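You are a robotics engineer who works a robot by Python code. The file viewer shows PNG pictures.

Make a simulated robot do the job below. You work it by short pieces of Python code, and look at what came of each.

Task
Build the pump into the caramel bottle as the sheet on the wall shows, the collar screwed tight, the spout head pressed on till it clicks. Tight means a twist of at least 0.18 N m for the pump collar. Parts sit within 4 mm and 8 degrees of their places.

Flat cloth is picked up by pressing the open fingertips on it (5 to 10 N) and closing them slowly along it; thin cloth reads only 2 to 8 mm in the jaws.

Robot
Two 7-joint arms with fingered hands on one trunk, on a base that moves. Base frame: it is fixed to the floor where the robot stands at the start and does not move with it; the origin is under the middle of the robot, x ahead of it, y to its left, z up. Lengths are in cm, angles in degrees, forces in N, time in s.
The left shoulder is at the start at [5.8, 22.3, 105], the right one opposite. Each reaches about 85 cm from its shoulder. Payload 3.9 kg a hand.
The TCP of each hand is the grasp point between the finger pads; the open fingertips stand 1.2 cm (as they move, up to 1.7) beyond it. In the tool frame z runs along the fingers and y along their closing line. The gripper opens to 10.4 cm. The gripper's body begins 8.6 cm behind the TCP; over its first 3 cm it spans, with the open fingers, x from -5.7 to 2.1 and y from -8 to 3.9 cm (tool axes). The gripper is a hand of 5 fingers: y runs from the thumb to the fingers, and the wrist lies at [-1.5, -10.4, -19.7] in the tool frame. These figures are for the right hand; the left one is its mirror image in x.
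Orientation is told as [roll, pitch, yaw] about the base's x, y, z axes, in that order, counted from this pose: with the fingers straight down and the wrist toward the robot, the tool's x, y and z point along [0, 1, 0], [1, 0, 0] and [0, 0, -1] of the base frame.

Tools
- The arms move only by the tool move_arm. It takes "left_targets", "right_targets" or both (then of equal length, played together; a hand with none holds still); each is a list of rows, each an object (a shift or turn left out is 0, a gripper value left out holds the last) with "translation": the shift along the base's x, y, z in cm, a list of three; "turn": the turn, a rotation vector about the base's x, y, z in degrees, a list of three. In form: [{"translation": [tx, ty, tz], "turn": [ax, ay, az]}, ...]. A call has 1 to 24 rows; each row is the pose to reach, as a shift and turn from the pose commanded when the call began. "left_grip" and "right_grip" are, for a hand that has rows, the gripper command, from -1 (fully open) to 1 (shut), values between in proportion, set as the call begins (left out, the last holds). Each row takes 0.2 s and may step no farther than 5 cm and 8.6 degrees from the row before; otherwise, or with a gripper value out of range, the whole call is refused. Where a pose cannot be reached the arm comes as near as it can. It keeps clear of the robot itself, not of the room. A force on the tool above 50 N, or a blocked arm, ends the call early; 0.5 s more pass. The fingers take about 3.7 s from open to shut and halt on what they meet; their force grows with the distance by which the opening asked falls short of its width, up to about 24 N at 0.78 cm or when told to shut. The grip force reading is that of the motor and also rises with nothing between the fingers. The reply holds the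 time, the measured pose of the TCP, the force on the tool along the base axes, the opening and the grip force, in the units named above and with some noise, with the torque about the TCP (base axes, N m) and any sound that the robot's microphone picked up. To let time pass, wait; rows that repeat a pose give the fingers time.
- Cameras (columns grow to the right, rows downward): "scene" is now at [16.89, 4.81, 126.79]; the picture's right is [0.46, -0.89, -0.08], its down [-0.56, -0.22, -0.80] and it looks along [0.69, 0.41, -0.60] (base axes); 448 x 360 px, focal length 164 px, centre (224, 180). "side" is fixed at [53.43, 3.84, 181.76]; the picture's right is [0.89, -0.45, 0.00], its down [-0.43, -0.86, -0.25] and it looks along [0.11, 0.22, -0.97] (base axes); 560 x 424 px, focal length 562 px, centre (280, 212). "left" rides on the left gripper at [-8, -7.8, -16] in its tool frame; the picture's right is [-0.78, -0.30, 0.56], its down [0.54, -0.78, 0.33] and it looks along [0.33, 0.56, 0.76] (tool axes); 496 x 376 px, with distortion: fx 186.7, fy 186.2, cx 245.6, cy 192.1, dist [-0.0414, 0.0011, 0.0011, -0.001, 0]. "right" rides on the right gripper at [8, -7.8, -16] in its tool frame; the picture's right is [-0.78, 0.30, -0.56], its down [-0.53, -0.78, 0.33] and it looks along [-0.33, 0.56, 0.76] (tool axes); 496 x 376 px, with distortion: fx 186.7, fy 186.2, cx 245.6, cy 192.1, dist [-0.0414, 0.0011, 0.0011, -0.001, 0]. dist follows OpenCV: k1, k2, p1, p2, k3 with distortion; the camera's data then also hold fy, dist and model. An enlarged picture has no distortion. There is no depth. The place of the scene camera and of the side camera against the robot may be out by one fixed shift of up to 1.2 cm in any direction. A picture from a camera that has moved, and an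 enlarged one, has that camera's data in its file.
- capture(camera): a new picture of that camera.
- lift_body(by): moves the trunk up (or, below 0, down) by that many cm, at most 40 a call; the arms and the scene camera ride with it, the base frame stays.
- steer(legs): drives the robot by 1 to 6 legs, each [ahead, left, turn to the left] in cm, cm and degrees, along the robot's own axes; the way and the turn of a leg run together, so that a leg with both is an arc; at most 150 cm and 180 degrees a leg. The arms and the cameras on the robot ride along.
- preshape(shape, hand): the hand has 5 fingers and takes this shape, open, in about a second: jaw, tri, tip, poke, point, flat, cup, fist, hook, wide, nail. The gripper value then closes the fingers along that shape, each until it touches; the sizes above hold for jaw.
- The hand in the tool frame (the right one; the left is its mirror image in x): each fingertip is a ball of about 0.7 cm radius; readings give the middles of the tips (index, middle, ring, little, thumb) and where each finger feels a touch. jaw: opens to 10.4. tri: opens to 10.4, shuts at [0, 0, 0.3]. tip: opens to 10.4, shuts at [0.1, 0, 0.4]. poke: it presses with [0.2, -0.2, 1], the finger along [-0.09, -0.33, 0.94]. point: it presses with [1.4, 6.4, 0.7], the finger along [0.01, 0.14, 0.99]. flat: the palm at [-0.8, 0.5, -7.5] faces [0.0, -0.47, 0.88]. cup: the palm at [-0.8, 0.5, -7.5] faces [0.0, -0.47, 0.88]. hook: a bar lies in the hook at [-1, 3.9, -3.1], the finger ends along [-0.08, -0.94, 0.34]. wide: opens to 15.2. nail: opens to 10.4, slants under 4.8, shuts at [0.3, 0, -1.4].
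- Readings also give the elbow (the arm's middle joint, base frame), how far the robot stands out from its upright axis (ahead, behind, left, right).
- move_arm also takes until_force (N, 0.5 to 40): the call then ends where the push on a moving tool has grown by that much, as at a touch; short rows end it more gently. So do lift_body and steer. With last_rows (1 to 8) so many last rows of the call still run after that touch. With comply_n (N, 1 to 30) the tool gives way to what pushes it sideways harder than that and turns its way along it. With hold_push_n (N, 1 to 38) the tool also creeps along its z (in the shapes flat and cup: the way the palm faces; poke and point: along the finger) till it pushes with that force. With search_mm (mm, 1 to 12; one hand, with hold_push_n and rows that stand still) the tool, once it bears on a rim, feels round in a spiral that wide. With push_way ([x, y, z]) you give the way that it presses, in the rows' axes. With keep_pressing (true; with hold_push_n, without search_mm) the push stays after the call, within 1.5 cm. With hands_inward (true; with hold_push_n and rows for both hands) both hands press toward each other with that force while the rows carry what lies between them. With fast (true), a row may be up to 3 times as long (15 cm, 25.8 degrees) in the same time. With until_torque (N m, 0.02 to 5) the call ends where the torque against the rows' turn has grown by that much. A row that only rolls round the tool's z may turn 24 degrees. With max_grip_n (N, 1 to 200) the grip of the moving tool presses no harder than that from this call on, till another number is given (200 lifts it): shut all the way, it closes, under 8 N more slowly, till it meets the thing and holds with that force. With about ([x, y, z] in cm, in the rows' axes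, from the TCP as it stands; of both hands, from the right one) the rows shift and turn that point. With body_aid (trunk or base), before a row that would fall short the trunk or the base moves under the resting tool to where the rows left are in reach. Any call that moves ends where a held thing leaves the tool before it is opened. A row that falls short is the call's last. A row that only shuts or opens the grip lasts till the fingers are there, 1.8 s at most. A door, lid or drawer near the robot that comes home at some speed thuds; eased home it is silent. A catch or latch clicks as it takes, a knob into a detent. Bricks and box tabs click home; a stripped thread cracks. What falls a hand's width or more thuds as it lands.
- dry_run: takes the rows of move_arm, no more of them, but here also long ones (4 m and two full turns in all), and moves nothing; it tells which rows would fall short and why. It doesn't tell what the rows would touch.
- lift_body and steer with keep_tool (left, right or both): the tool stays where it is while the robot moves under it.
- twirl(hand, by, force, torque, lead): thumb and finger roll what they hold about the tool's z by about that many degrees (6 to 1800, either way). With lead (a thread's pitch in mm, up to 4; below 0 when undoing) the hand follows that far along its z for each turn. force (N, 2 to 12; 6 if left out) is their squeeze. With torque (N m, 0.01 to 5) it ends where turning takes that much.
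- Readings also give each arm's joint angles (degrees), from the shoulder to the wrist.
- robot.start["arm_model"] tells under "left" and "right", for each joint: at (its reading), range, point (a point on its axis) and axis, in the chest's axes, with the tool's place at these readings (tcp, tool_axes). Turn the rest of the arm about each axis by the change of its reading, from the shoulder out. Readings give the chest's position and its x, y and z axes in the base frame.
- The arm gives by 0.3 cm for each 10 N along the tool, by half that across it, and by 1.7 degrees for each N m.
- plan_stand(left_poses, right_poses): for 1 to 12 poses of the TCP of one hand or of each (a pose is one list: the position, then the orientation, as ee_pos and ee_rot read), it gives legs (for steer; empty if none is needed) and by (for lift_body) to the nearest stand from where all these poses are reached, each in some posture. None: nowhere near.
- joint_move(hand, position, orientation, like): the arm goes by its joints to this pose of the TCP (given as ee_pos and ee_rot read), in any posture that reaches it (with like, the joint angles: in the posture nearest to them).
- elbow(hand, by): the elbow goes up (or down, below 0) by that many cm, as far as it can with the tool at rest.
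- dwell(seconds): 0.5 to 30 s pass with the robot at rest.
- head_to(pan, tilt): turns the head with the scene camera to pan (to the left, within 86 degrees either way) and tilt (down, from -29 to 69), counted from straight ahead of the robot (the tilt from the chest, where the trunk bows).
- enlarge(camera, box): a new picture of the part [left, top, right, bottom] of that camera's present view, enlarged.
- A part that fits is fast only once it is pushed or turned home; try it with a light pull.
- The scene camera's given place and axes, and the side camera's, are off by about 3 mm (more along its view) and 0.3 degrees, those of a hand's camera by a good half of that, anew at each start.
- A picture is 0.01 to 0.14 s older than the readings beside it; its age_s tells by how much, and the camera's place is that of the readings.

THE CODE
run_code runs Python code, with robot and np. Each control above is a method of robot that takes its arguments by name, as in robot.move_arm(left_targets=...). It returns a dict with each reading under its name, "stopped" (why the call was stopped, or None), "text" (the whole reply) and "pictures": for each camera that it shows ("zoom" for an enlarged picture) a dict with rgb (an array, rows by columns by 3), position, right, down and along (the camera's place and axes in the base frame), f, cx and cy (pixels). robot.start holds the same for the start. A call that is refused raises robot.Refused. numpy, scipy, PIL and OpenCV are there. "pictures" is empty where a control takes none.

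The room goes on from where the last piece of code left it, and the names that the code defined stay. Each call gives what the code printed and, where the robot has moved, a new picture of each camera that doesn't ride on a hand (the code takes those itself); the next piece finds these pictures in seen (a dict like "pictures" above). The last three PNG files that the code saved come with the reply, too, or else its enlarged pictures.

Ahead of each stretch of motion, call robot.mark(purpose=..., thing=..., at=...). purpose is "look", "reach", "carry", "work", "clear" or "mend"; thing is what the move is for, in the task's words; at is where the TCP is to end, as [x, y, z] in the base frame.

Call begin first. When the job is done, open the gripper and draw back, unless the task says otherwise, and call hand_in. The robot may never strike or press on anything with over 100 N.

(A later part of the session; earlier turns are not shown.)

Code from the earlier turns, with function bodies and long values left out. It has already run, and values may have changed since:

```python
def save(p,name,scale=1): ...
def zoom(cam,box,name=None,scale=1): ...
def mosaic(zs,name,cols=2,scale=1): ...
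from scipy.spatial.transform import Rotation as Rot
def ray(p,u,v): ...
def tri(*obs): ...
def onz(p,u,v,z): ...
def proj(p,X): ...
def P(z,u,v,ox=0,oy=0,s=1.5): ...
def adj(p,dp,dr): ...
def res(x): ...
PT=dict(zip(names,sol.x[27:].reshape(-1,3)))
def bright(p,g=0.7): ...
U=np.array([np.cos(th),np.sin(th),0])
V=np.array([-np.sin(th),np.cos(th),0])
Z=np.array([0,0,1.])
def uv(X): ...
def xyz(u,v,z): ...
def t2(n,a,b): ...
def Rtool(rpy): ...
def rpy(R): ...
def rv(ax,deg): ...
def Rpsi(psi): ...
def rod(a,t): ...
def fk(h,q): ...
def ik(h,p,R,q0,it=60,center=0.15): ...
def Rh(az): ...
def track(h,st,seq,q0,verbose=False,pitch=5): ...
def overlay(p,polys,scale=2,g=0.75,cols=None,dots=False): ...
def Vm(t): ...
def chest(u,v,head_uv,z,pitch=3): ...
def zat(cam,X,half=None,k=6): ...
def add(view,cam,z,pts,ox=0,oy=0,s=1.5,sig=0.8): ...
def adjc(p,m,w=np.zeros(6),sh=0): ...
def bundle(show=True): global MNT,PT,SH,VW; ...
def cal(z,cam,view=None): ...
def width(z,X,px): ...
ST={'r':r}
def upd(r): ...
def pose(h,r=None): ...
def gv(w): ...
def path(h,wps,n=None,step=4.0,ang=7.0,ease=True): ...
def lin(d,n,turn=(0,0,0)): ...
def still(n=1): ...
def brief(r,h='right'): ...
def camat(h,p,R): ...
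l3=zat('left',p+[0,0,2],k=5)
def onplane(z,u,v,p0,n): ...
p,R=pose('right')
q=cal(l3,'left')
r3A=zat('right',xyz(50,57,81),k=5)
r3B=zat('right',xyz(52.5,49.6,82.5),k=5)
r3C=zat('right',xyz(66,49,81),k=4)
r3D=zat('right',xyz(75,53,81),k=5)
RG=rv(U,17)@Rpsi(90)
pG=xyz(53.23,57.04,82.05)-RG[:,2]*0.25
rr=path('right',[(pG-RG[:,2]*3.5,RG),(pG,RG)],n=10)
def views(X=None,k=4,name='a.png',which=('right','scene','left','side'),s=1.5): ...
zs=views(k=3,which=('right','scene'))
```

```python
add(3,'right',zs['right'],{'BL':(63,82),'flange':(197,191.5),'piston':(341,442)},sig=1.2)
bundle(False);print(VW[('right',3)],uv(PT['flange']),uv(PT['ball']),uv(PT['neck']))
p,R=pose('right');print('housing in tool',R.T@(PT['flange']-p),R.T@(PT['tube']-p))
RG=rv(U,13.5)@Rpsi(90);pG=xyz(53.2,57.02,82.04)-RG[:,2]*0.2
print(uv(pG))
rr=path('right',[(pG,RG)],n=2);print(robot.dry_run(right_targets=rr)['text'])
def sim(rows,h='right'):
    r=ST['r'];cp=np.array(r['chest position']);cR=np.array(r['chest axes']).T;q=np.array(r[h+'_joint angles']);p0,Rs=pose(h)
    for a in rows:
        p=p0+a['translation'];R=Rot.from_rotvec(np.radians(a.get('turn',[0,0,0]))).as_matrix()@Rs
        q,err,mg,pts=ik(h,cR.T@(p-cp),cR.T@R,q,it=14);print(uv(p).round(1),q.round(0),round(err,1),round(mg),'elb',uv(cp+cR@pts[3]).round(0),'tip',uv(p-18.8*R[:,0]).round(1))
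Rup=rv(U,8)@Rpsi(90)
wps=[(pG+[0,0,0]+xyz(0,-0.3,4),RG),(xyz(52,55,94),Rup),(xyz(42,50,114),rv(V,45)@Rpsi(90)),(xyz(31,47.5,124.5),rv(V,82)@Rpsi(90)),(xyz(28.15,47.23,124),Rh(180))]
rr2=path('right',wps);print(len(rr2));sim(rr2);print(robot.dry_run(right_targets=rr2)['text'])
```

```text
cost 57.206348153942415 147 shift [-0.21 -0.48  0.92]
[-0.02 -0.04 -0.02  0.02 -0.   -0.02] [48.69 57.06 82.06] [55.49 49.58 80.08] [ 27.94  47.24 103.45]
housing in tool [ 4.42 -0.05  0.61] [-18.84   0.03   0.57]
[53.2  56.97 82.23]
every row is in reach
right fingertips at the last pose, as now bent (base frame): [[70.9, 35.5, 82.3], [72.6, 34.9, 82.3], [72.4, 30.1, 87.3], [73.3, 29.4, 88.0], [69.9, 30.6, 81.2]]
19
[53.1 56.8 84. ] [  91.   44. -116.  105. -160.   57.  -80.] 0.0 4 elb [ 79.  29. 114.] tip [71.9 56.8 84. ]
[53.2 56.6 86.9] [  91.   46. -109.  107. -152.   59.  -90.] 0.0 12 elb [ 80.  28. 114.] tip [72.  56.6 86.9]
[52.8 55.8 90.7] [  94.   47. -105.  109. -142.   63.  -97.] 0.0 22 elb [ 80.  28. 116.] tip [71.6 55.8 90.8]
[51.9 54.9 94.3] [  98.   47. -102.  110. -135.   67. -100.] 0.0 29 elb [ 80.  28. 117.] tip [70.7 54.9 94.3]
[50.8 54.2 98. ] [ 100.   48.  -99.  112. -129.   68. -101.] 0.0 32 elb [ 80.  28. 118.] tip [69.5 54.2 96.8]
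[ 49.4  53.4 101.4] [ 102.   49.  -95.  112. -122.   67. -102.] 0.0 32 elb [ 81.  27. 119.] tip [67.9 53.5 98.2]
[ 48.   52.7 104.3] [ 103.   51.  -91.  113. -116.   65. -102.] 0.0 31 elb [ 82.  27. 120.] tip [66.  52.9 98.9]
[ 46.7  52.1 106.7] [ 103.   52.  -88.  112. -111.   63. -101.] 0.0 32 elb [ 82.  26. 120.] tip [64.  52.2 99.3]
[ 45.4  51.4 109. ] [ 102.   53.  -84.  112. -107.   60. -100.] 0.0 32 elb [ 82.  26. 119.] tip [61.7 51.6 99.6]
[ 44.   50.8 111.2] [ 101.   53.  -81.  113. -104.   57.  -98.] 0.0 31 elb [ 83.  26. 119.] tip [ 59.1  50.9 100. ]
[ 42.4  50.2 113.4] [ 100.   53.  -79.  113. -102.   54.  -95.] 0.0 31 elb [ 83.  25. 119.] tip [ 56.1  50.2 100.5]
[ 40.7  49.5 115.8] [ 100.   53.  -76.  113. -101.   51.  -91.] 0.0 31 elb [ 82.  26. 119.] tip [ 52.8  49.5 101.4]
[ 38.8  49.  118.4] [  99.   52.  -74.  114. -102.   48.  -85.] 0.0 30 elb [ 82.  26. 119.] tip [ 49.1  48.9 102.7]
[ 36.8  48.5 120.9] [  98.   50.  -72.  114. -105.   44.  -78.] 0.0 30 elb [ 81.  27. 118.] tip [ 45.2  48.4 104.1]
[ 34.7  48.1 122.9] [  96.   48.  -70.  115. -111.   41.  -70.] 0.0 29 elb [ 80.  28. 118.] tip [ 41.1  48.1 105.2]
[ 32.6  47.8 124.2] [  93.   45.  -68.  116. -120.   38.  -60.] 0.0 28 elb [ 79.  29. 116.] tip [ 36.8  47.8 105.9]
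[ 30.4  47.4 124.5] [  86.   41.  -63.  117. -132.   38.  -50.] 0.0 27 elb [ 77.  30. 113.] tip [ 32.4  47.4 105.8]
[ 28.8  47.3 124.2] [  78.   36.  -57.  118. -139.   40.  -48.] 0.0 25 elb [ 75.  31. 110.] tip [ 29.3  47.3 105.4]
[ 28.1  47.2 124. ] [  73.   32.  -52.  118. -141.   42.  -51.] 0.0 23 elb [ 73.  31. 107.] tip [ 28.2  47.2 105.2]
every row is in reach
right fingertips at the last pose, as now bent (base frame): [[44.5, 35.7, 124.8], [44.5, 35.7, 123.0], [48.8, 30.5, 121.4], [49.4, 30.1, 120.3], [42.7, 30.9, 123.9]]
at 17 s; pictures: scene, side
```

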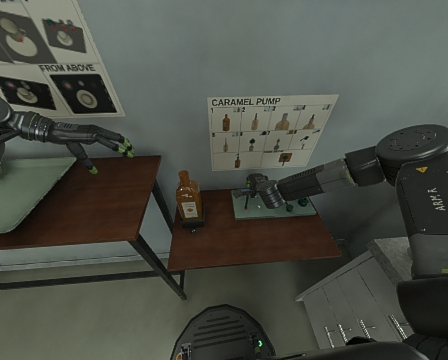

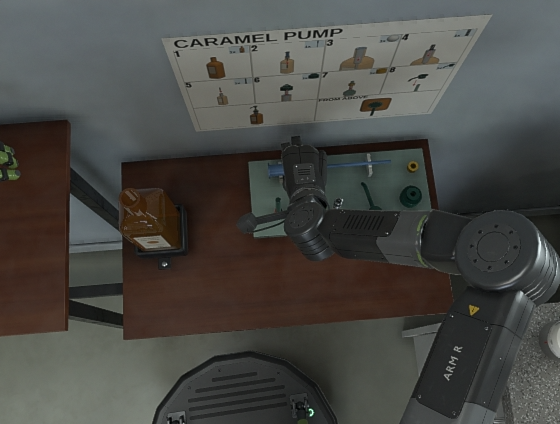

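```python
robot.mark(purpose='reach',thing='pump housing',at=list(pG))
r=brief(robot.move_arm(right_targets=rr+[rr[-1]]*3,right_grip=1,max_grip_n=12))
zs=views(k=3,which=('right','scene'))
```

```text
t 18.2 stop None | uv [53.28 56.94 82.18] rot [0.1, -13.6, 67.7] F [ 0.91 -0.39 -0.2 ] M [0.0, -0.04, 0.01] gap 1.75 grip 12.2
  tips [[0.89, 1.51, 0.35], [-0.9, 1.55, 0.39], [-2.46, -0.64, -6.02], [-3.68, -0.8, -6.58], [0.03, -1.51, 0.19]] q [101.0, 36.9, -133.7, 102.6, -159.0, 51.0, -66.9] elbow [ 75.78  31.07 118.21] chest z 115.87
  >> right_mean force: [0.05, 0.55, -0.12]
  >> right_touch: [[0.87, 1.04, 0.27], [-0.85, 1.04, 0.31], -, -, [0.05, -0.94, 0.25]]
  >> right joints allow a turn about the tool's z of: [310.0, -60.0]
at 18 s; pictures: scene, side, a.png
```

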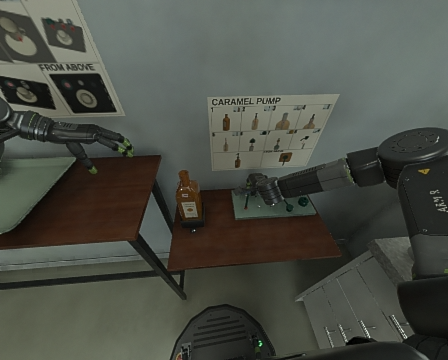

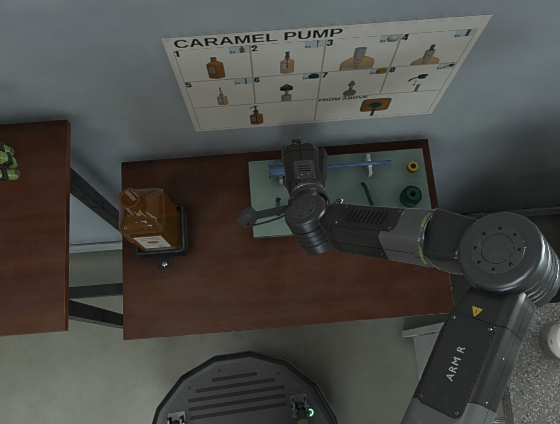

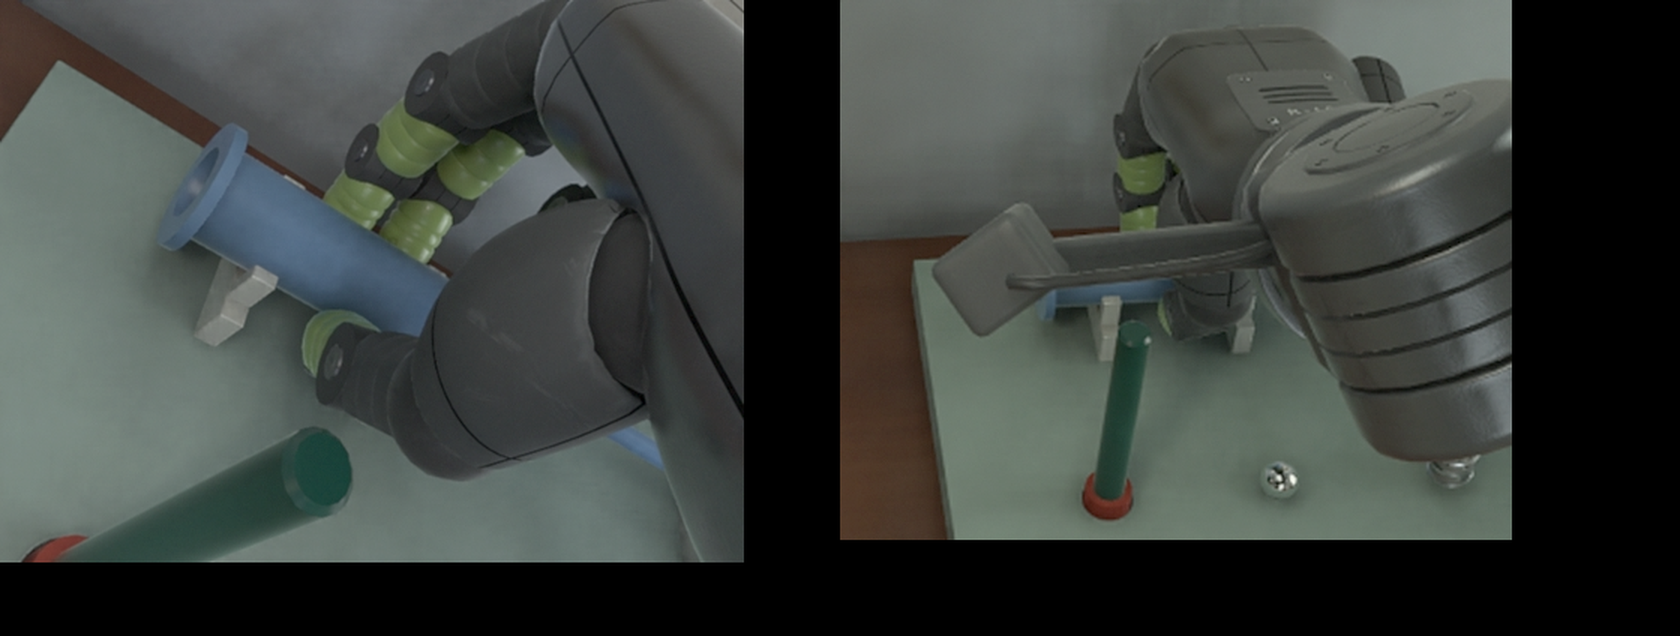

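```python
pT=xyz(28.2,47.2,124.8)
wps=[(pG+xyz(0,-0.3,4),RG),(xyz(52.5,55,94),Rup),(xyz(42,50,114.5),rv(V,45)@Rpsi(90)),(xyz(31,47.5,125),rv(V,82)@Rpsi(90)),(pT,Rh(180))]
rr=path('right',wps,n=22)
d=robot.dry_run(right_targets=rr);print(d['text'],d.keys())
assert 'every row is in reach' in d['text']
robot.mark(purpose='carry',thing='pump housing',at=list(xyz(28.2,47.2,105.5)))
r=brief(robot.move_arm(right_targets=rr))
p,R=pose('right')
lN=zat('left',PT['neck']+[0,0,2],k=6);cN=zat('scene',PT['neck']+[0,0,2],k=8);cT=zat('scene',p,k=5);rT=zat('right',p,k=3)
mosaic([bright(z) for z in (lN,cN,cT,rT)],'a.png',2,1.5)
```

```text
every row is in reach
right fingertips at the last pose, as now bent (base frame): [[44.1, 34.8, 125.7], [44.1, 34.9, 123.9], [49.2, 30.3, 122.2], [49.7, 30.0, 121.1], [43.2, 31.9, 124.7]] dict_keys(['stopped', 'text', 'every row is in reach', 'right fingertips at the last pose, as now bent (base frame)', 'pictures'])
t 23.8 stop None | uv [ 28.19  47.19 124.67] rot [90.2, -0.3, 68.0] F [-0.26  0.11 -1.1 ] M [0.02, -0.02, -0.04] gap 1.8 grip 11.7
  tips [[0.81, 1.43, 0.32], [-0.84, 1.49, 0.33], [-2.56, -0.35, -6.52], [-3.71, -0.61, -7.16], [0.07, -1.61, 0.35]] q [92.2, 40.2, -74.7, 117.9, -151.1, 31.4, -26.0] elbow [ 76.8   30.64 116.  ] chest z 115.96
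  >> right_touch: [[0.86, 1.0, 0.22], [-0.9, 1.0, 0.26], -, -, [0.0, -1.17, 0.29]]
  >> right joints allow a turn about the tool's z of: [360.0, -170.0]
at 24 s; pictures: scene, side, a.png
```

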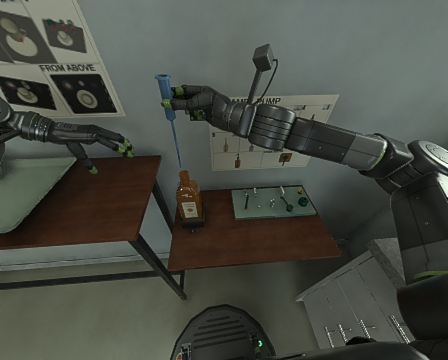

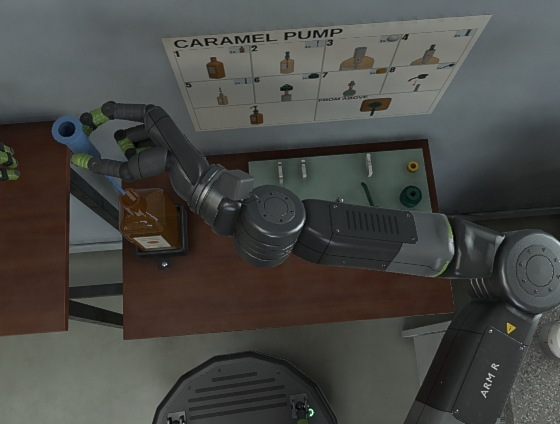

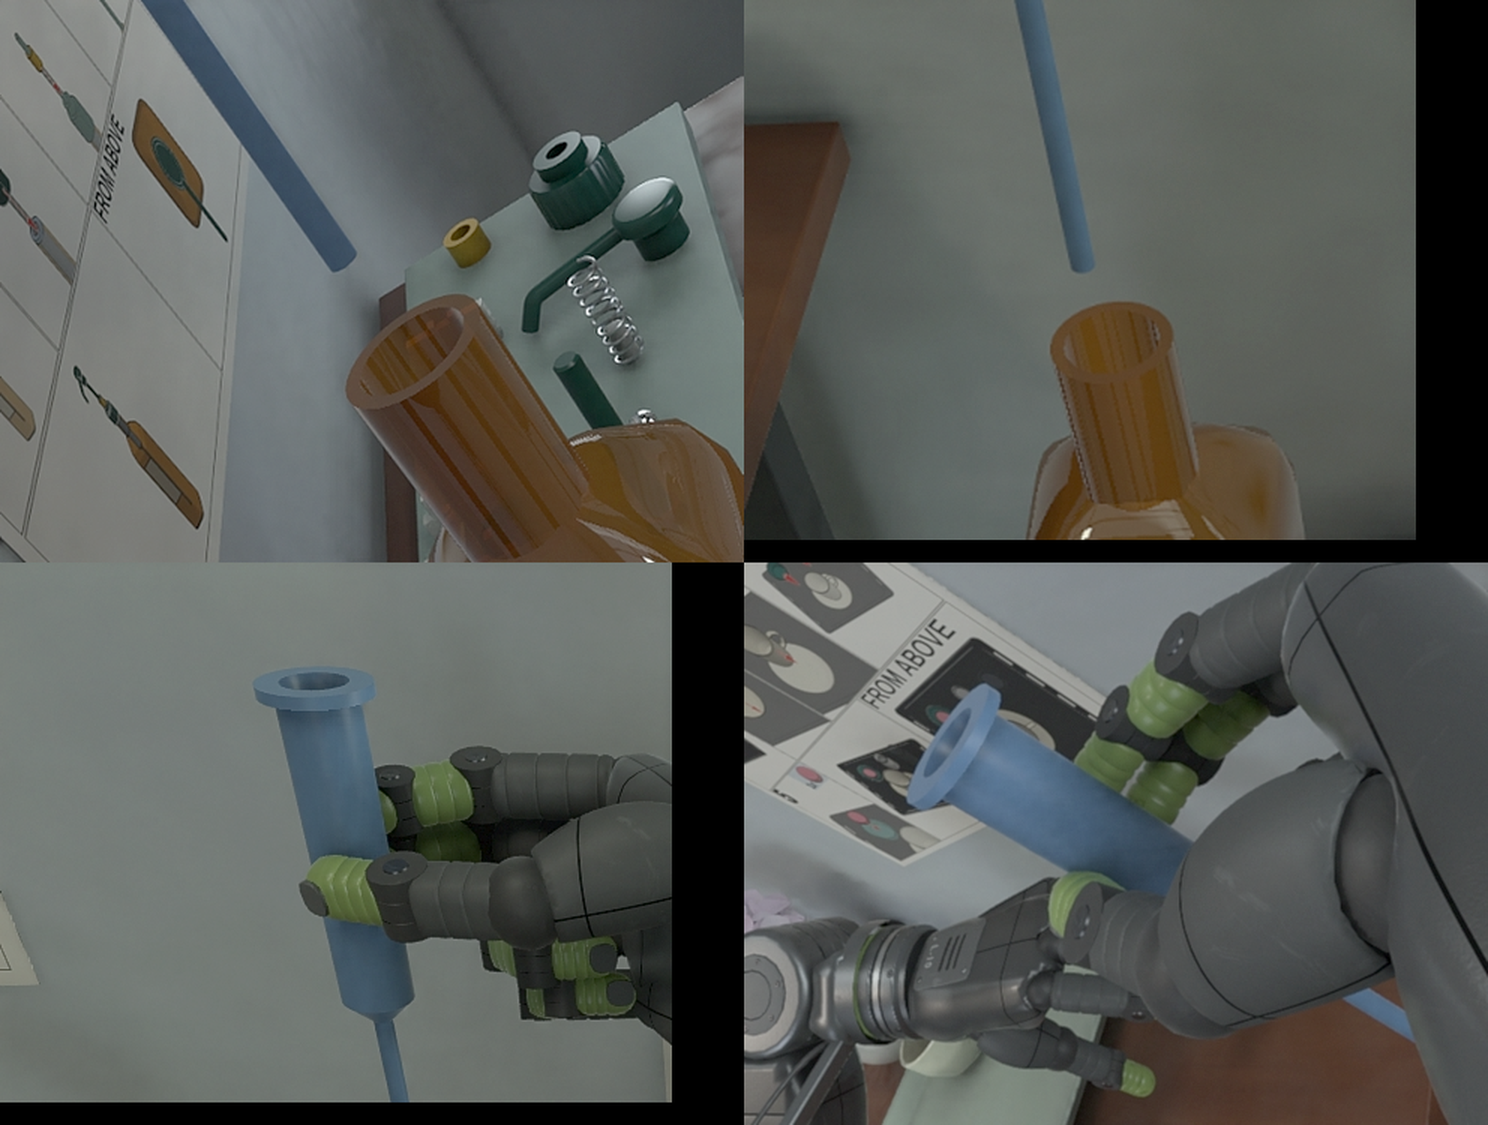

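```python
a=cal(lN,'left',2);b=cal(cN,'scene',1)
N,e=tri(P(a,413.5,352),P(b,1112,342.5,744));print('neck',uv(N),e)
Tp,e=tri(P(a,344,261.5),P(b,1082.5,266,744));print('tip',uv(Tp),e,uv(Tp-N))
Fl,e=tri(P(cal(cT,'scene',1),313.5,681,0,562.5),P(cal(rT,'right'),946,742,744,562.5));print('flange',uv(Fl),e,R.T@(Fl-p))
rr=path('right',[(xyz(28.2,47.3,109.8),Rh(180))],n=8);sim(rr);print(robot.dry_run(right_targets=rr)['text'])
rr=path('right',[(xyz(28.2,47.3,103.5),Rh(180))],n=8);print(robot.dry_run(right_targets=rr)['text'])
```

```text
neck [ 27.95  47.3  103.39] [0.01 0.01]
tip [ 27.67  47.29 105.99] [0.02 0.02] [-0.28 -0.01  2.61]
flange [ 28.27  47.11 129.31] [0.02 0.02] [ 4.64 -0.06 -0.06]
[ 28.2  47.2 123.8] [  80.   37.  -62.  118. -146.   36.  -40.] 0.0 18 elb [ 75.  31. 111.] tip [ 28.1  47.3 105. ]
[ 28.2  47.2 121.9] [  70.   33.  -54.  119. -145.   39.  -50.] 0.0 19 elb [ 74.  31. 106.] tip [ 28.1  47.3 103.1]
[ 28.2  47.2 119.5] [  61.   30.  -47.  119. -145.   41.  -58.] 0.0 19 elb [ 72.  29. 102.] tip [ 28.2  47.3 100.7]
[ 28.2  47.2 117. ] [  53.   27.  -42.  119. -144.   41.  -66.] 0.0 20 elb [71. 28. 98.] tip [28.2 47.3 98.2]
[ 28.2  47.3 114.5] [  46.   24.  -39.  119. -144.   41.  -73.] 0.0 20 elb [69. 26. 95.] tip [28.2 47.3 95.7]
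[ 28.2  47.3 112. ] [  40.   21.  -36.  118. -143.   40.  -80.] 0.0 21 elb [68. 24. 92.] tip [28.2 47.3 93.2]
[ 28.2  47.3 110.4] [  37.   19.  -34.  118. -142.   40.  -85.] 0.0 22 elb [67. 22. 91.] tip [28.2 47.3 91.6]
[ 28.2  47.3 109.8] [  35.   18.  -32.  117. -141.   40.  -88.] 0.0 23 elb [67. 22. 90.] tip [28.2 47.3 91. ]
every row is in reach
right fingertips at the last pose, as now bent (base frame): [[44.2, 34.8, 110.7], [44.2, 34.9, 109.0], [49.8, 30.5, 107.4], [50.3, 30.1, 106.2], [43.1, 31.9, 109.9]]
every row is in reach
right fingertips at the last pose, as now bent (base frame): [[44.2, 34.8, 104.4], [44.2, 34.9, 102.7], [49.8, 30.5, 101.1], [50.3, 30.1, 99.9], [43.1, 31.9, 103.6]]
at 24 s; pictures: scene, side
```

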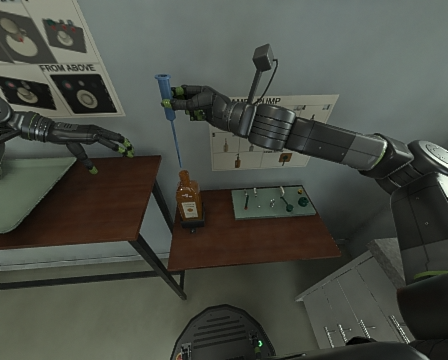

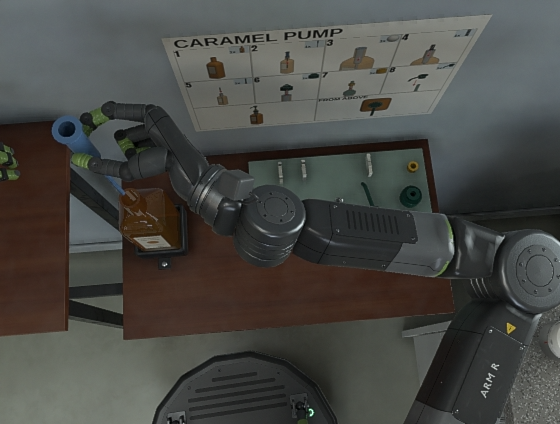

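```python
def align(a,b):
    a=a/np.linalg.norm(a);b=b/np.linalg.norm(b);c=np.cross(a,b);return rv(c,np.degrees(np.arctan2(np.linalg.norm(c),a@b)))
RI=align(Fl-Tp,Z)@R
pI=xyz(27.99,47.32,108.7)
rr=path('right',[(xyz(28.0,47.3,118),RI),(pI,RI)],n=9)
r=brief(robot.move_arm(right_targets=rr))
p,R=pose('right')
lN=zat('left',PT['neck']+[0,0,3],k=6);cN=zat('scene',PT['neck']+[0,0,4],k=8)
def circ(c,rad,n=72,R=np.eye(3)):
    t=np.linspace(0,2*np.pi,n);return np.array(c)+rad*np.c_[np.cos(t),np.sin(t),0*t]@R.T
axl=np.array([N+[0,0,z] for z in np.linspace(0,12,25)])
mosaic([overlay(cal(lN,'left',2),[axl,circ(N,1.2)],2,dots=True),overlay(cal(cN,'scene',1),[axl,circ(N,1.2)],2,dots=True)],'a.png',2)
```

```text
t 26.1 stop None | uv [ 28.13  47.41 108.75] rot [88.5, 0.1, 68.1] F [0.48 0.41 0.3 ] M [0.01, -0.01, 0.0] gap 1.75 grip 11.0
  tips [[0.87, 1.64, 0.41], [-0.84, 1.49, 0.33], [-2.56, -0.35, -6.52], [-3.71, -0.61, -7.16], [0.07, -1.61, 0.35]] q [51.6, 34.1, -55.7, 117.1, -158.6, 28.1, -53.0] elbow [74.45 25.9  98.14] chest z 115.94
  >> right_touch: [[0.75, 0.95, 0.32], [-0.88, 1.01, 0.32], -, -, [-0.02, -1.11, 0.24]]
  >> right joints allow a turn about the tool's z of: [360.0, -150.0]
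at 26 s; pictures: scene, side, a.png
```

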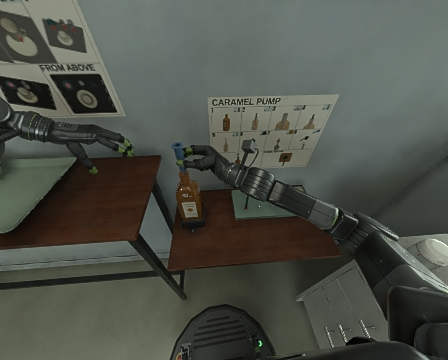

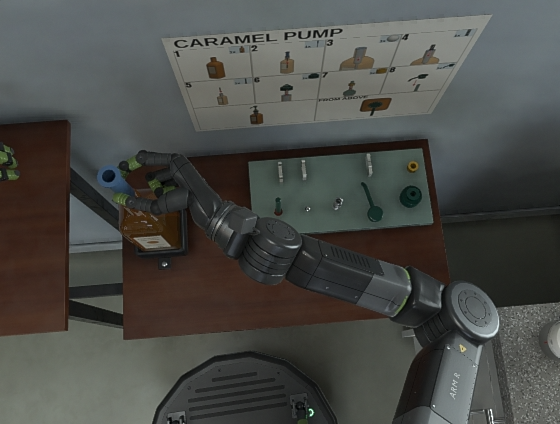

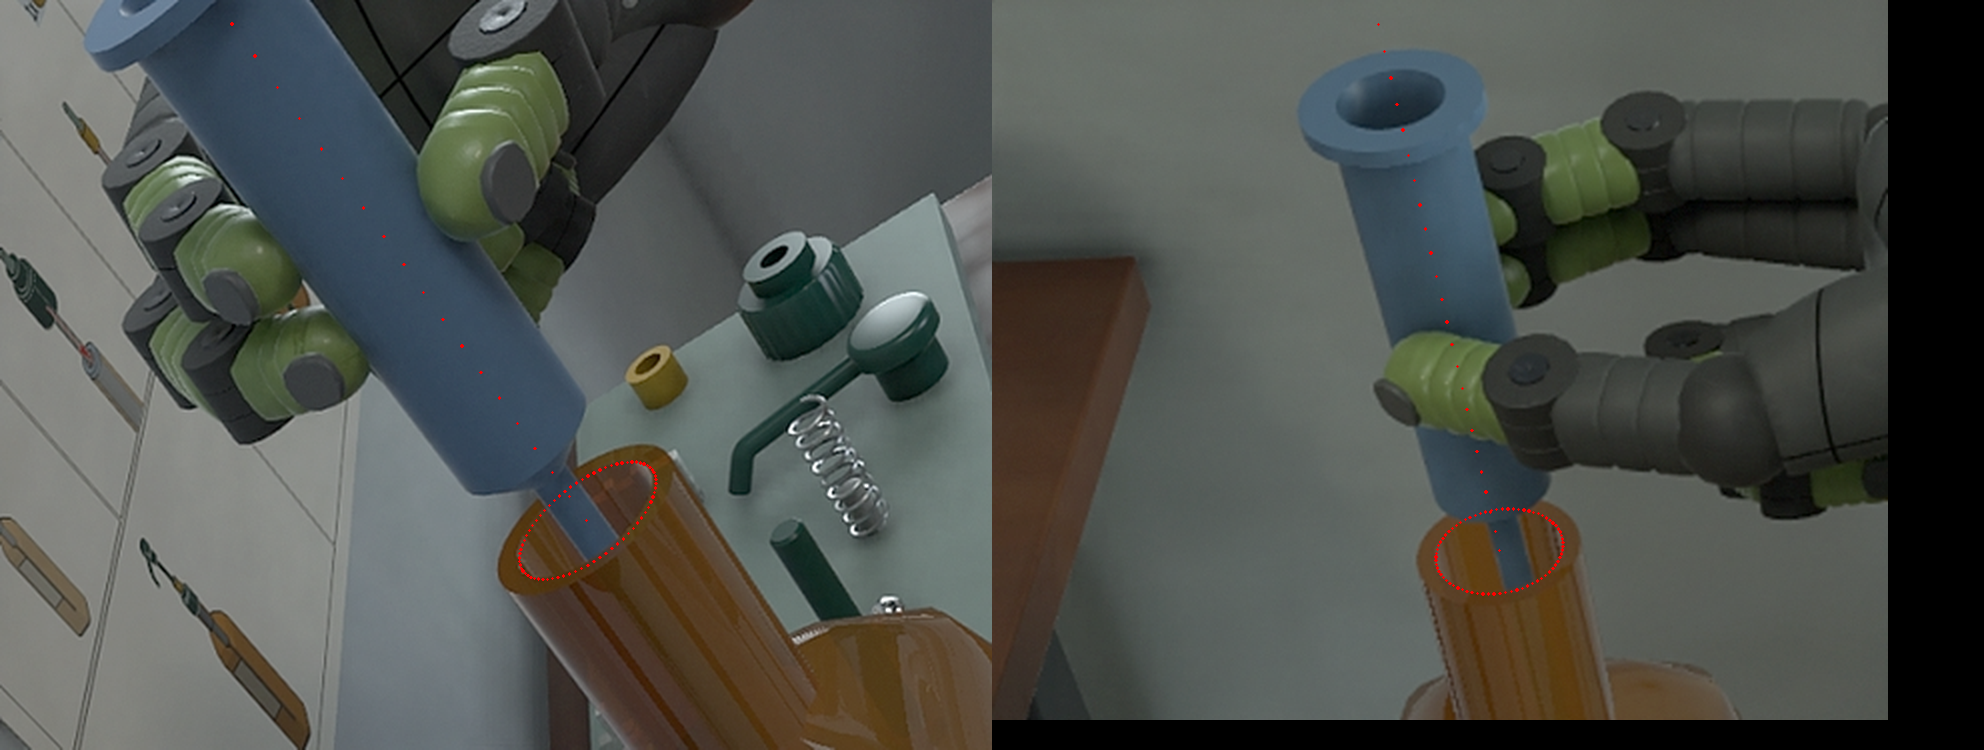

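```python
def rel(*pts,turns=None):
    return [{'translation':[float(x) for x in xyz(*a)],'turn':[float(x) for x in (turns[i] if turns is not None else (0,0,0))]} for i,a in enumerate(pts)]
rr=rel((-.1,-.08,-.7),(-.1,-.08,-1.4),(-.09,-.08,-2.1),(-.08,-.08,-2.8),(-.07,-.08,-3.35))
print(robot.dry_run(right_targets=rr)['text'])
r=brief(robot.move_arm(right_targets=rr,until_force=4))
zs=views(N+[0,0,2],which=('left','scene'))
```

```text
every row is in reach
right fingertips at the last pose, as now bent (base frame): [[43.9, 34.9, 106.2], [43.9, 34.9, 104.5], [49.6, 30.5, 103.1], [50.1, 30.1, 101.9], [42.8, 32.0, 105.4]]
t 27.9 stop None | uv [ 28.03  47.25 105.55] rot [88.5, 0.1, 68.1] F [-0.28 -0.11 -0.8 ] M [0.0, -0.02, -0.02] gap 1.75 grip 11.6
  tips [[0.87, 1.64, 0.41], [-0.84, 1.49, 0.33], [-2.56, -0.35, -6.52], [-3.71, -0.61, -7.16], [0.07, -1.61, 0.35]] q [42.4, 30.8, -50.4, 115.3, -155.6, 26.0, -64.3] elbow [72.96 23.14 94.4 ] chest z 115.99
  >> right_touch: [[0.84, 1.02, 0.25], [-0.94, 1.01, 0.28], -, -, [0.01, -1.08, 0.25]]
  >> right joints allow a turn about the tool's z of: [360.0, -150.0]
at 28 s; pictures: scene, side, a.png
```

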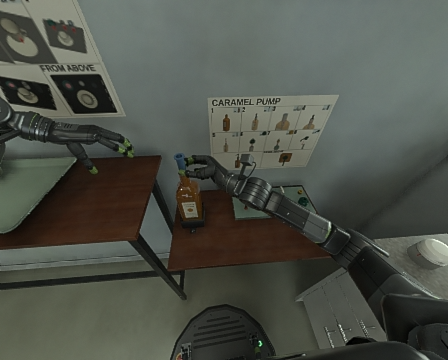

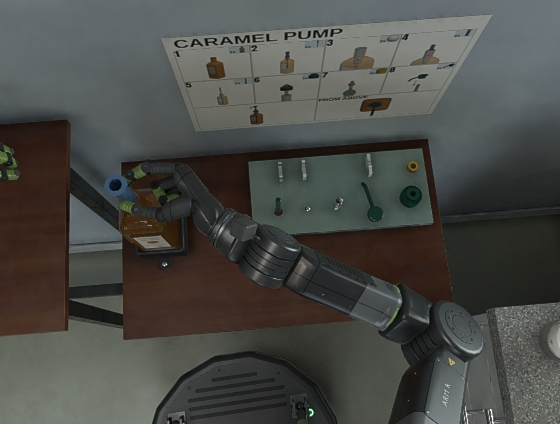

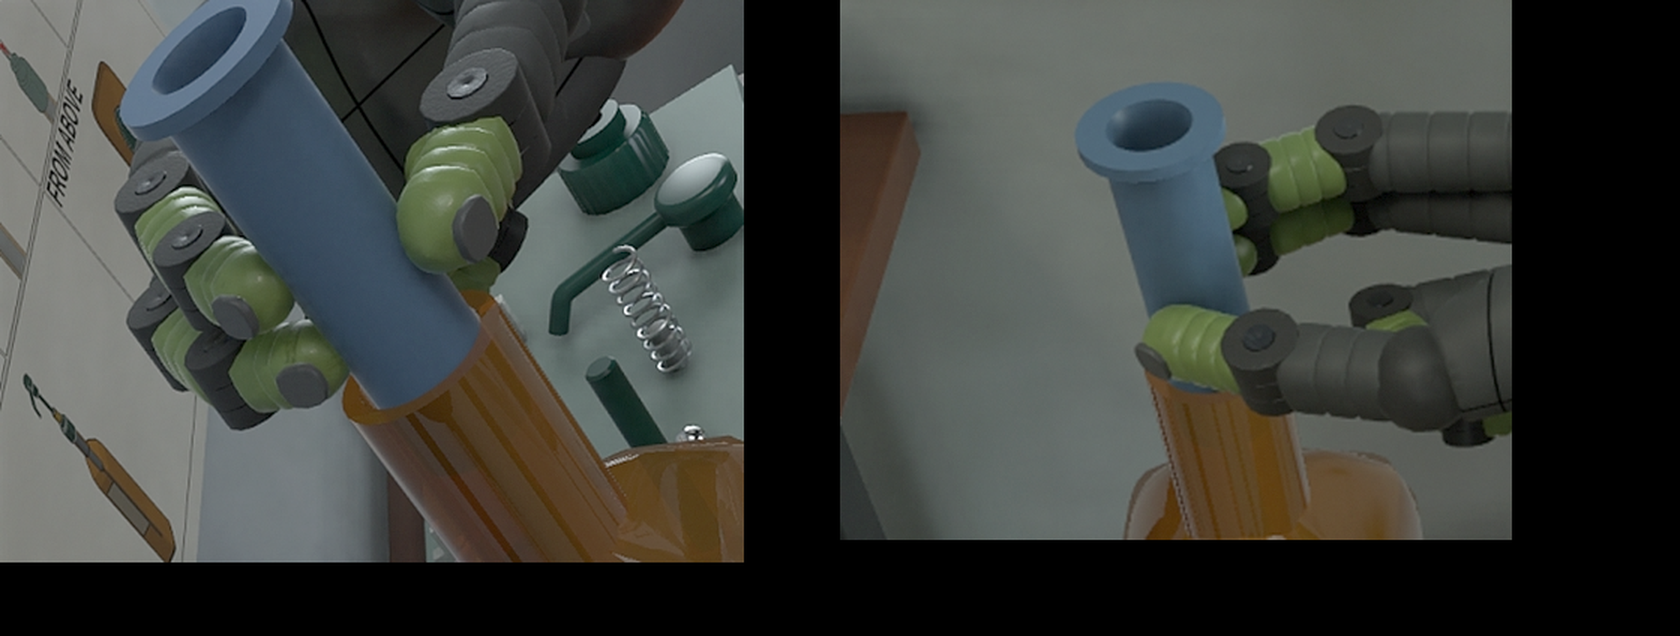

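```python
robot.mark(purpose='clear',thing='pump housing',at=list(pose('right')[0]))
r=brief(robot.move_arm(right_targets=still(1),right_grip=gv(4.2)))
zs=views(N+[0,0,1],which=('left','scene'))
```

```text
t 29.6 stop None | uv [ 28.01  47.24 105.58] rot [88.5, 0.1, 68.1] F [-0.46 -0.19 -0.7 ] M [-0.02, -0.02, 0.01] gap 4.21 grip 0.1
  tips [[0.78, 2.78, 0.4], [-0.82, 2.83, 0.34], [-2.54, -0.76, -5.71], [-3.54, -0.93, -6.3], [0.04, -2.91, 0.34]] q [42.4, 30.8, -50.4, 115.3, -155.7, 26.1, -64.2] elbow [73.13 23.54 94.39] chest z 115.99
  >> right_mean force: [0.13, -0.17, 0.05]
  >> right joints allow a turn about the tool's z of: [360.0, -150.0]
at 30 s; pictures: scene, side, a.png
```

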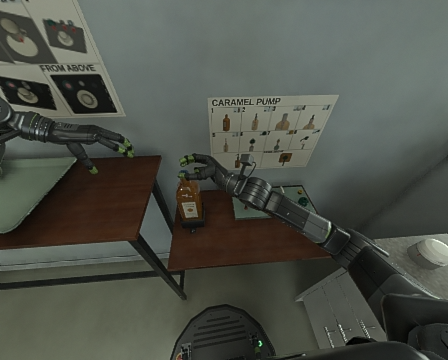

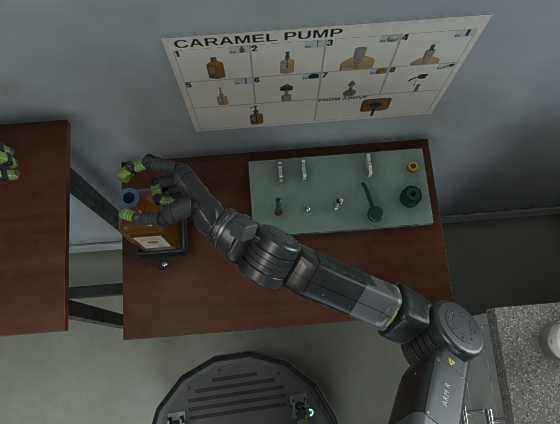

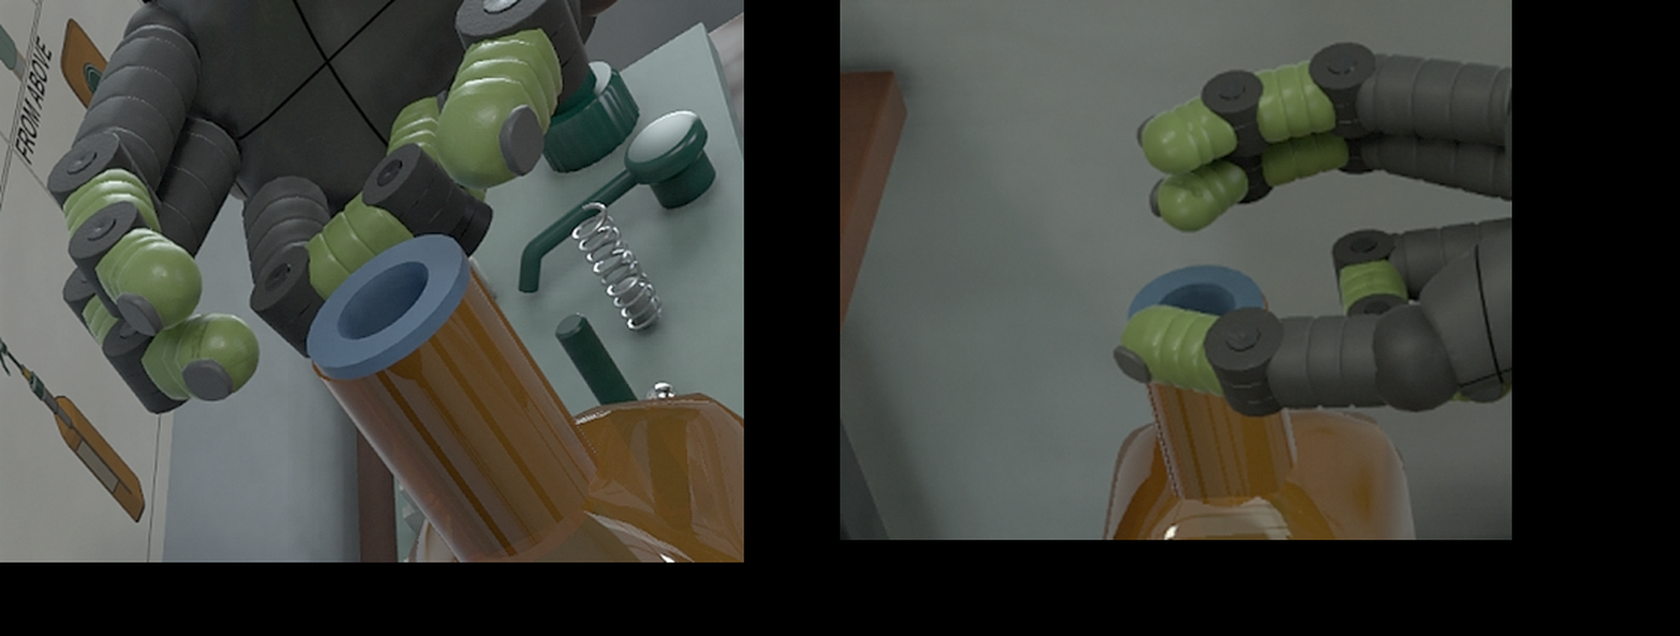

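```python
def ok(rr,show=False):
    d=robot.dry_run(right_targets=rr);g='every row is in reach' in d['text']
    if show or not g:print(d['text'])
    return g
RB=Rpsi(108);B=PT['ball'].copy()
pB=B-0.15*RB[:,1];pB[2]=80.65
wps=[(xyz(35,46.5,106.5),rv(V,-12)@Rh(180)),(xyz(50,47,99),rv(V,18)@Rpsi(103)),(pB+[0,0,10],RB),(pB+[0,0,1.8],RB)]
print(ok(path('right',wps[:-1]+[(pB-[0,0,.4],RB)]),True))
rr=path('right',wps);print(len(rr));sim(rr[::2])
```

```text
every row is in reach
right fingertips at the last pose, as now bent (base frame): [[69.4, 28.0, 79.7], [71.0, 27.8, 79.7], [72.5, 24.1, 85.7], [73.6, 23.9, 86.4], [69.8, 22.2, 79.8]]
True
18
[ 29.4  47.1 105.8] [  36.   27.  -40.  117. -143.   33.  -82.] 0.0 21 elb [72. 21. 92.] tip [30.4 47.  87. ]
[ 35.7  46.5 106.5] [  40.   40.  -38.  123. -131.   40.  -87.] 0.0 21 elb [78. 21. 96.] tip [40.1 46.5 88.2]
[ 40.1  46.2 105.9] [  48.   51.  -40.  125. -122.   46.  -94.] 0.0 19 elb [ 82.  21. 101.] tip [48.7 47.  89.2]
[ 43.2  45.9 104.5] [  55.   56.  -45.  125. -117.   52. -103.] 0.0 19 elb [ 84.  21. 105.] tip [55.4 47.6 90.3]
[ 45.9  45.9 102.5] [  62.   58.  -51.  124. -116.   59. -111.] 0.0 20 elb [ 85.  21. 107.] tip [61.  48.8 91.6]
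[ 48.8  46.6 100. ] [  67.   59.  -57.  123. -117.   64. -119.] 0.0 21 elb [ 85.  22. 109.] tip [65.8 50.5 92.9]
[52.6 48.1 96.5] [  72.   59.  -66.  119. -120.   67. -129.] 0.0 25 elb [ 85.  22. 110.] tip [70.5 53.1 93.5]
[55.5 49.4 89.9] [  71.   59.  -75.  115. -127.   63. -134.] 0.0 29 elb [ 85.  22. 110.] tip [73.4 55.2 89.9]
[55.5 49.4 83.4] [  67.   58.  -82.  111. -135.   55. -130.] 0.0 29 elb [ 84.  22. 108.] tip [73.4 55.2 83.4]
at 30 s; pictures: scene, side
```

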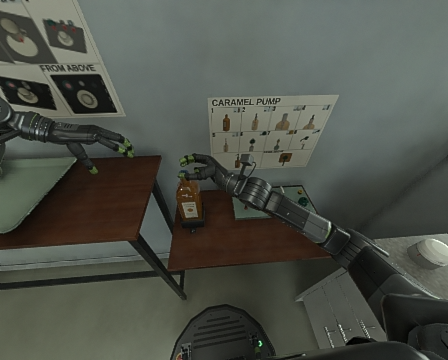

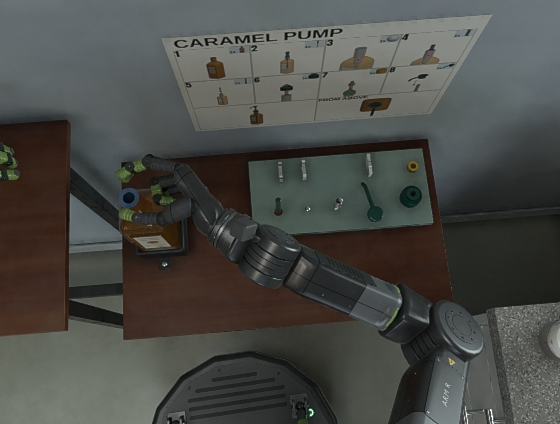

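```python
def sim(rows,h='right',center=0.15,every=1):
    r=ST['r'];cp=np.array(r['chest position']);cR=np.array(r['chest axes']).T;q=np.array(r[h+'_joint angles']);p0,Rs=pose(h)
    for i,a in enumerate(rows):
        p=p0+a['translation'];R=Rot.from_rotvec(np.radians(a.get('turn',[0,0,0]))).as_matrix()@Rs
        q,err,mg,pts=ik(h,cR.T@(p-cp),cR.T@R,q,it=14,center=center);e=uv(cp+cR@pts[3])
        dc=np.linalg.norm([max(82-e[0],0),max(e[1]-27.5,0),max(e[2]-91.5,0)])
        if i%every==0 or i==len(rows)-1:print(uv(p).round(1),q.round(0),round(err,1),round(mg),'elb',e.round(0),'counter',round(dc,1))
wps=[(xyz(31,47,108.5),rv(V,-35)@Rh(180)),(xyz(47,47.5,102),rv(V,10)@Rpsi(103)),(pB+[0,0,10],RB),(pB+[0,0,1.8],RB)]
rr=path('right',wps);print(len(rr));sim(rr,center=0);print();sim(rr,center=0.03,every=2);ok(rr,True)
```

```text
20
[ 28.   47.2 106. ] [  45.   32.  -51.  116. -154.   29.  -64.] 0.0 10 elb [73. 24. 95.] counter 9.5
[ 28.2  47.2 106.7] [  50.   33.  -54.  117. -150.   35.  -65.] 0.0 14 elb [74. 26. 98.] counter 10.1
[ 28.7  47.1 107.5] [  57.   35.  -56.  119. -145.   42.  -67.] 0.0 19 elb [ 75.  27. 101.] counter 11.6
[ 29.3  47.1 108.1] [  64.   36.  -58.  119. -139.   48.  -70.] 0.0 25 elb [ 75.  29. 103.] counter 13.7
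[ 30.2  47.  108.4] [  69.   37.  -60.  120. -135.   54.  -73.] 0.0 24 elb [ 75.  30. 106.] counter 15.8
[ 31.1  47.  108.5] [  74.   37.  -62.  119. -131.   59.  -76.] 0.0 25 elb [ 76.  30. 108.] counter 17.8
[ 32.4  46.9 108.3] [  78.   38.  -63.  119. -127.   63.  -81.] 0.0 25 elb [ 76.  30. 110.] counter 19.3
[ 34.1  46.9 107.8] [  81.   39.  -65.  119. -124.   67.  -86.] 0.0 25 elb [ 76.  30. 111.] counter 20.5
[ 36.2  46.9 107.2] [  83.   41.  -66.  119. -121.   70.  -92.] 0.0 25 elb [ 77.  30. 112.] counter 21.4
[ 38.5  46.9 106.3] [  85.   43.  -67.  119. -119.   72.  -98.] 0.0 25 elb [ 78.  29. 113.] counter 22.0
[ 41.1  47.  105.2] [  86.   45.  -69.  119. -117.   74. -104.] 0.0 25 elb [ 79.  29. 114.] counter 22.4
[ 44.   47.1 103.8] [  87.   48.  -70.  120. -116.   75. -111.] 0.0 24 elb [ 80.  28. 114.] counter 22.5
[ 47.2  47.5 101.8] [  86.   51.  -72.  120. -117.   75. -118.] 0.0 24 elb [ 82.  27. 114.] counter 22.3
[50.2 48.2 99.4] [  84.   54.  -74.  119. -118.   73. -124.] 0.0 25 elb [ 83.  25. 113.] counter 21.8
[52.8 48.8 96.7] [  82.   57.  -76.  118. -120.   70. -129.] 0.0 26 elb [ 84.  24. 113.] counter 21.1
[54.8 49.3 93.5] [  79.   59.  -78.  116. -122.   66. -133.] 0.0 28 elb [ 85.  23. 112.] counter 20.2
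[55.5 49.4 89.8] [  75.   59.  -80.  115. -127.   62. -133.] 0.0 29 elb [ 85.  22. 110.] counter 19.0
[55.5 49.4 85.9] [  71.   58.  -82.  113. -132.   58. -131.] 0.0 31 elb [ 85.  22. 109.] counter 17.5
[55.5 49.4 83.4] [  68.   58.  -83.  111. -135.   55. -130.] 0.0 29 elb [ 84.  22. 108.] counter 16.5
[55.5 49.4 82.4] [  67.   57.  -83.  110. -136.   54. -130.] 0.0 28 elb [ 84.  22. 108.] counter 16.2

[ 28.   47.2 106. ] [  43.   30.  -48.  116. -151.   30.  -70.] 0.0 13 elb [73. 24. 94.] counter 9.8
[ 28.7  47.1 107.5] [  52.   31.  -49.  119. -143.   46.  -74.] 0.0 21 elb [73. 27. 98.] counter 11.0
[ 30.2  47.  108.4] [  63.   34.  -53.  120. -135.   58.  -78.] 0.0 24 elb [ 74.  29. 103.] counter 14.1
[ 32.4  46.9 108.3] [  73.   36.  -57.  119. -128.   67.  -84.] 0.0 25 elb [ 75.  30. 107.] counter 17.6
[ 36.2  46.9 107.2] [  80.   40.  -62.  119. -122.   72.  -93.] 0.0 25 elb [ 77.  30. 111.] counter 20.1
[ 41.1  47.  105.2] [  84.   44.  -67.  119. -118.   75. -105.] 0.0 25 elb [ 79.  29. 113.] counter 21.7
[ 47.2  47.5 101.8] [  86.   51.  -72.  120. -117.   75. -118.] 0.0 24 elb [ 82.  27. 114.] counter 22.2
[52.8 48.8 96.7] [  83.   57.  -77.  118. -120.   69. -129.] 0.0 26 elb [ 84.  24. 113.] counter 21.4
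[55.5 49.4 89.8] [  77.   59.  -82.  115. -127.   61. -132.] 0.0 29 elb [ 85.  22. 111.] counter 19.5
[55.5 49.4 83.4] [  71.   58.  -86.  111. -135.   54. -129.] 0.0 29 elb [ 84.  22. 109.] counter 17.2
[55.5 49.4 82.4] [  70.   57.  -87.  110. -136.   53. -128.] 0.0 28 elb [ 84.  23. 108.] counter 16.9
every row is in reach
right fingertips at the last pose, as now bent (base frame): [[69.4, 28.0, 81.9], [71.0, 27.8, 81.9], [72.5, 24.1, 87.9], [73.6, 23.9, 88.6], [69.8, 22.2, 82.0]]
at 30 s; pictures: scene, side
```

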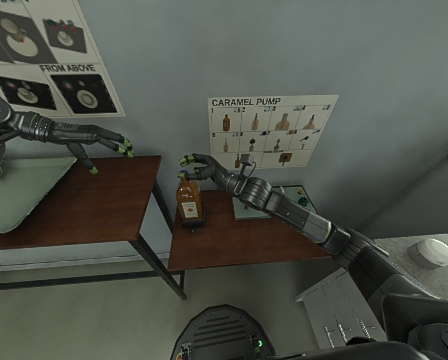

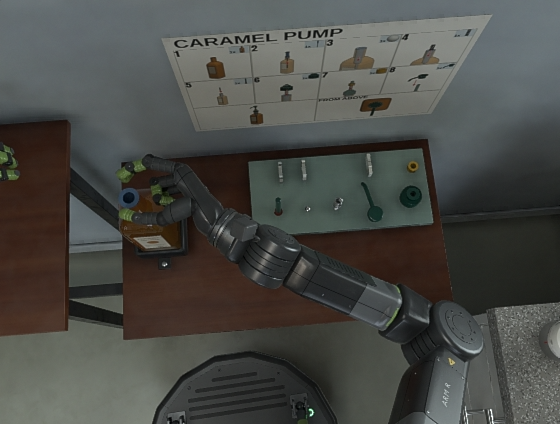

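```python
robot.mark(purpose='reach',thing='ball',at=list(pB))
r=brief(robot.move_arm(right_targets=rr,right_grip=gv(2.6)))
p,R=pose('right')
rb=zat('right',B,k=4);cb=zat('scene',B,k=9);lN=zat('left',N,k=8);cN=zat('scene',N,k=12);sN=zat('side',N,k=10)
mosaic([bright(z) for z in (rb,cb)],'a.png',2,1.5)
mosaic([bright(z) for z in (lN,cN,sN)],'b.png',2,1.5)
```

```text
t 34.5 stop None | uv [55.67 49.34 82.26] rot [0.2, 0.0, 85.8] F [ 0.54 -0.54  0.2 ] M [-0.02, -0.01, 0.03] gap 2.4 grip 0.1
  tips [[0.97, 2.08, 0.4], [-0.79, 2.0, 0.33], [-2.49, -0.77, -5.66], [-3.58, -0.86, -6.19], [0.0, -2.09, 0.29]] q [61.8, 57.2, -76.7, 110.6, -136.8, 55.9, -131.9] elbow [ 84.15  21.48 106.34] chest z 116.0
  >> right joints allow a turn about the tool's z of: [320.0, -20.0]
at 34 s; pictures: scene, side, a.png, b.png
```

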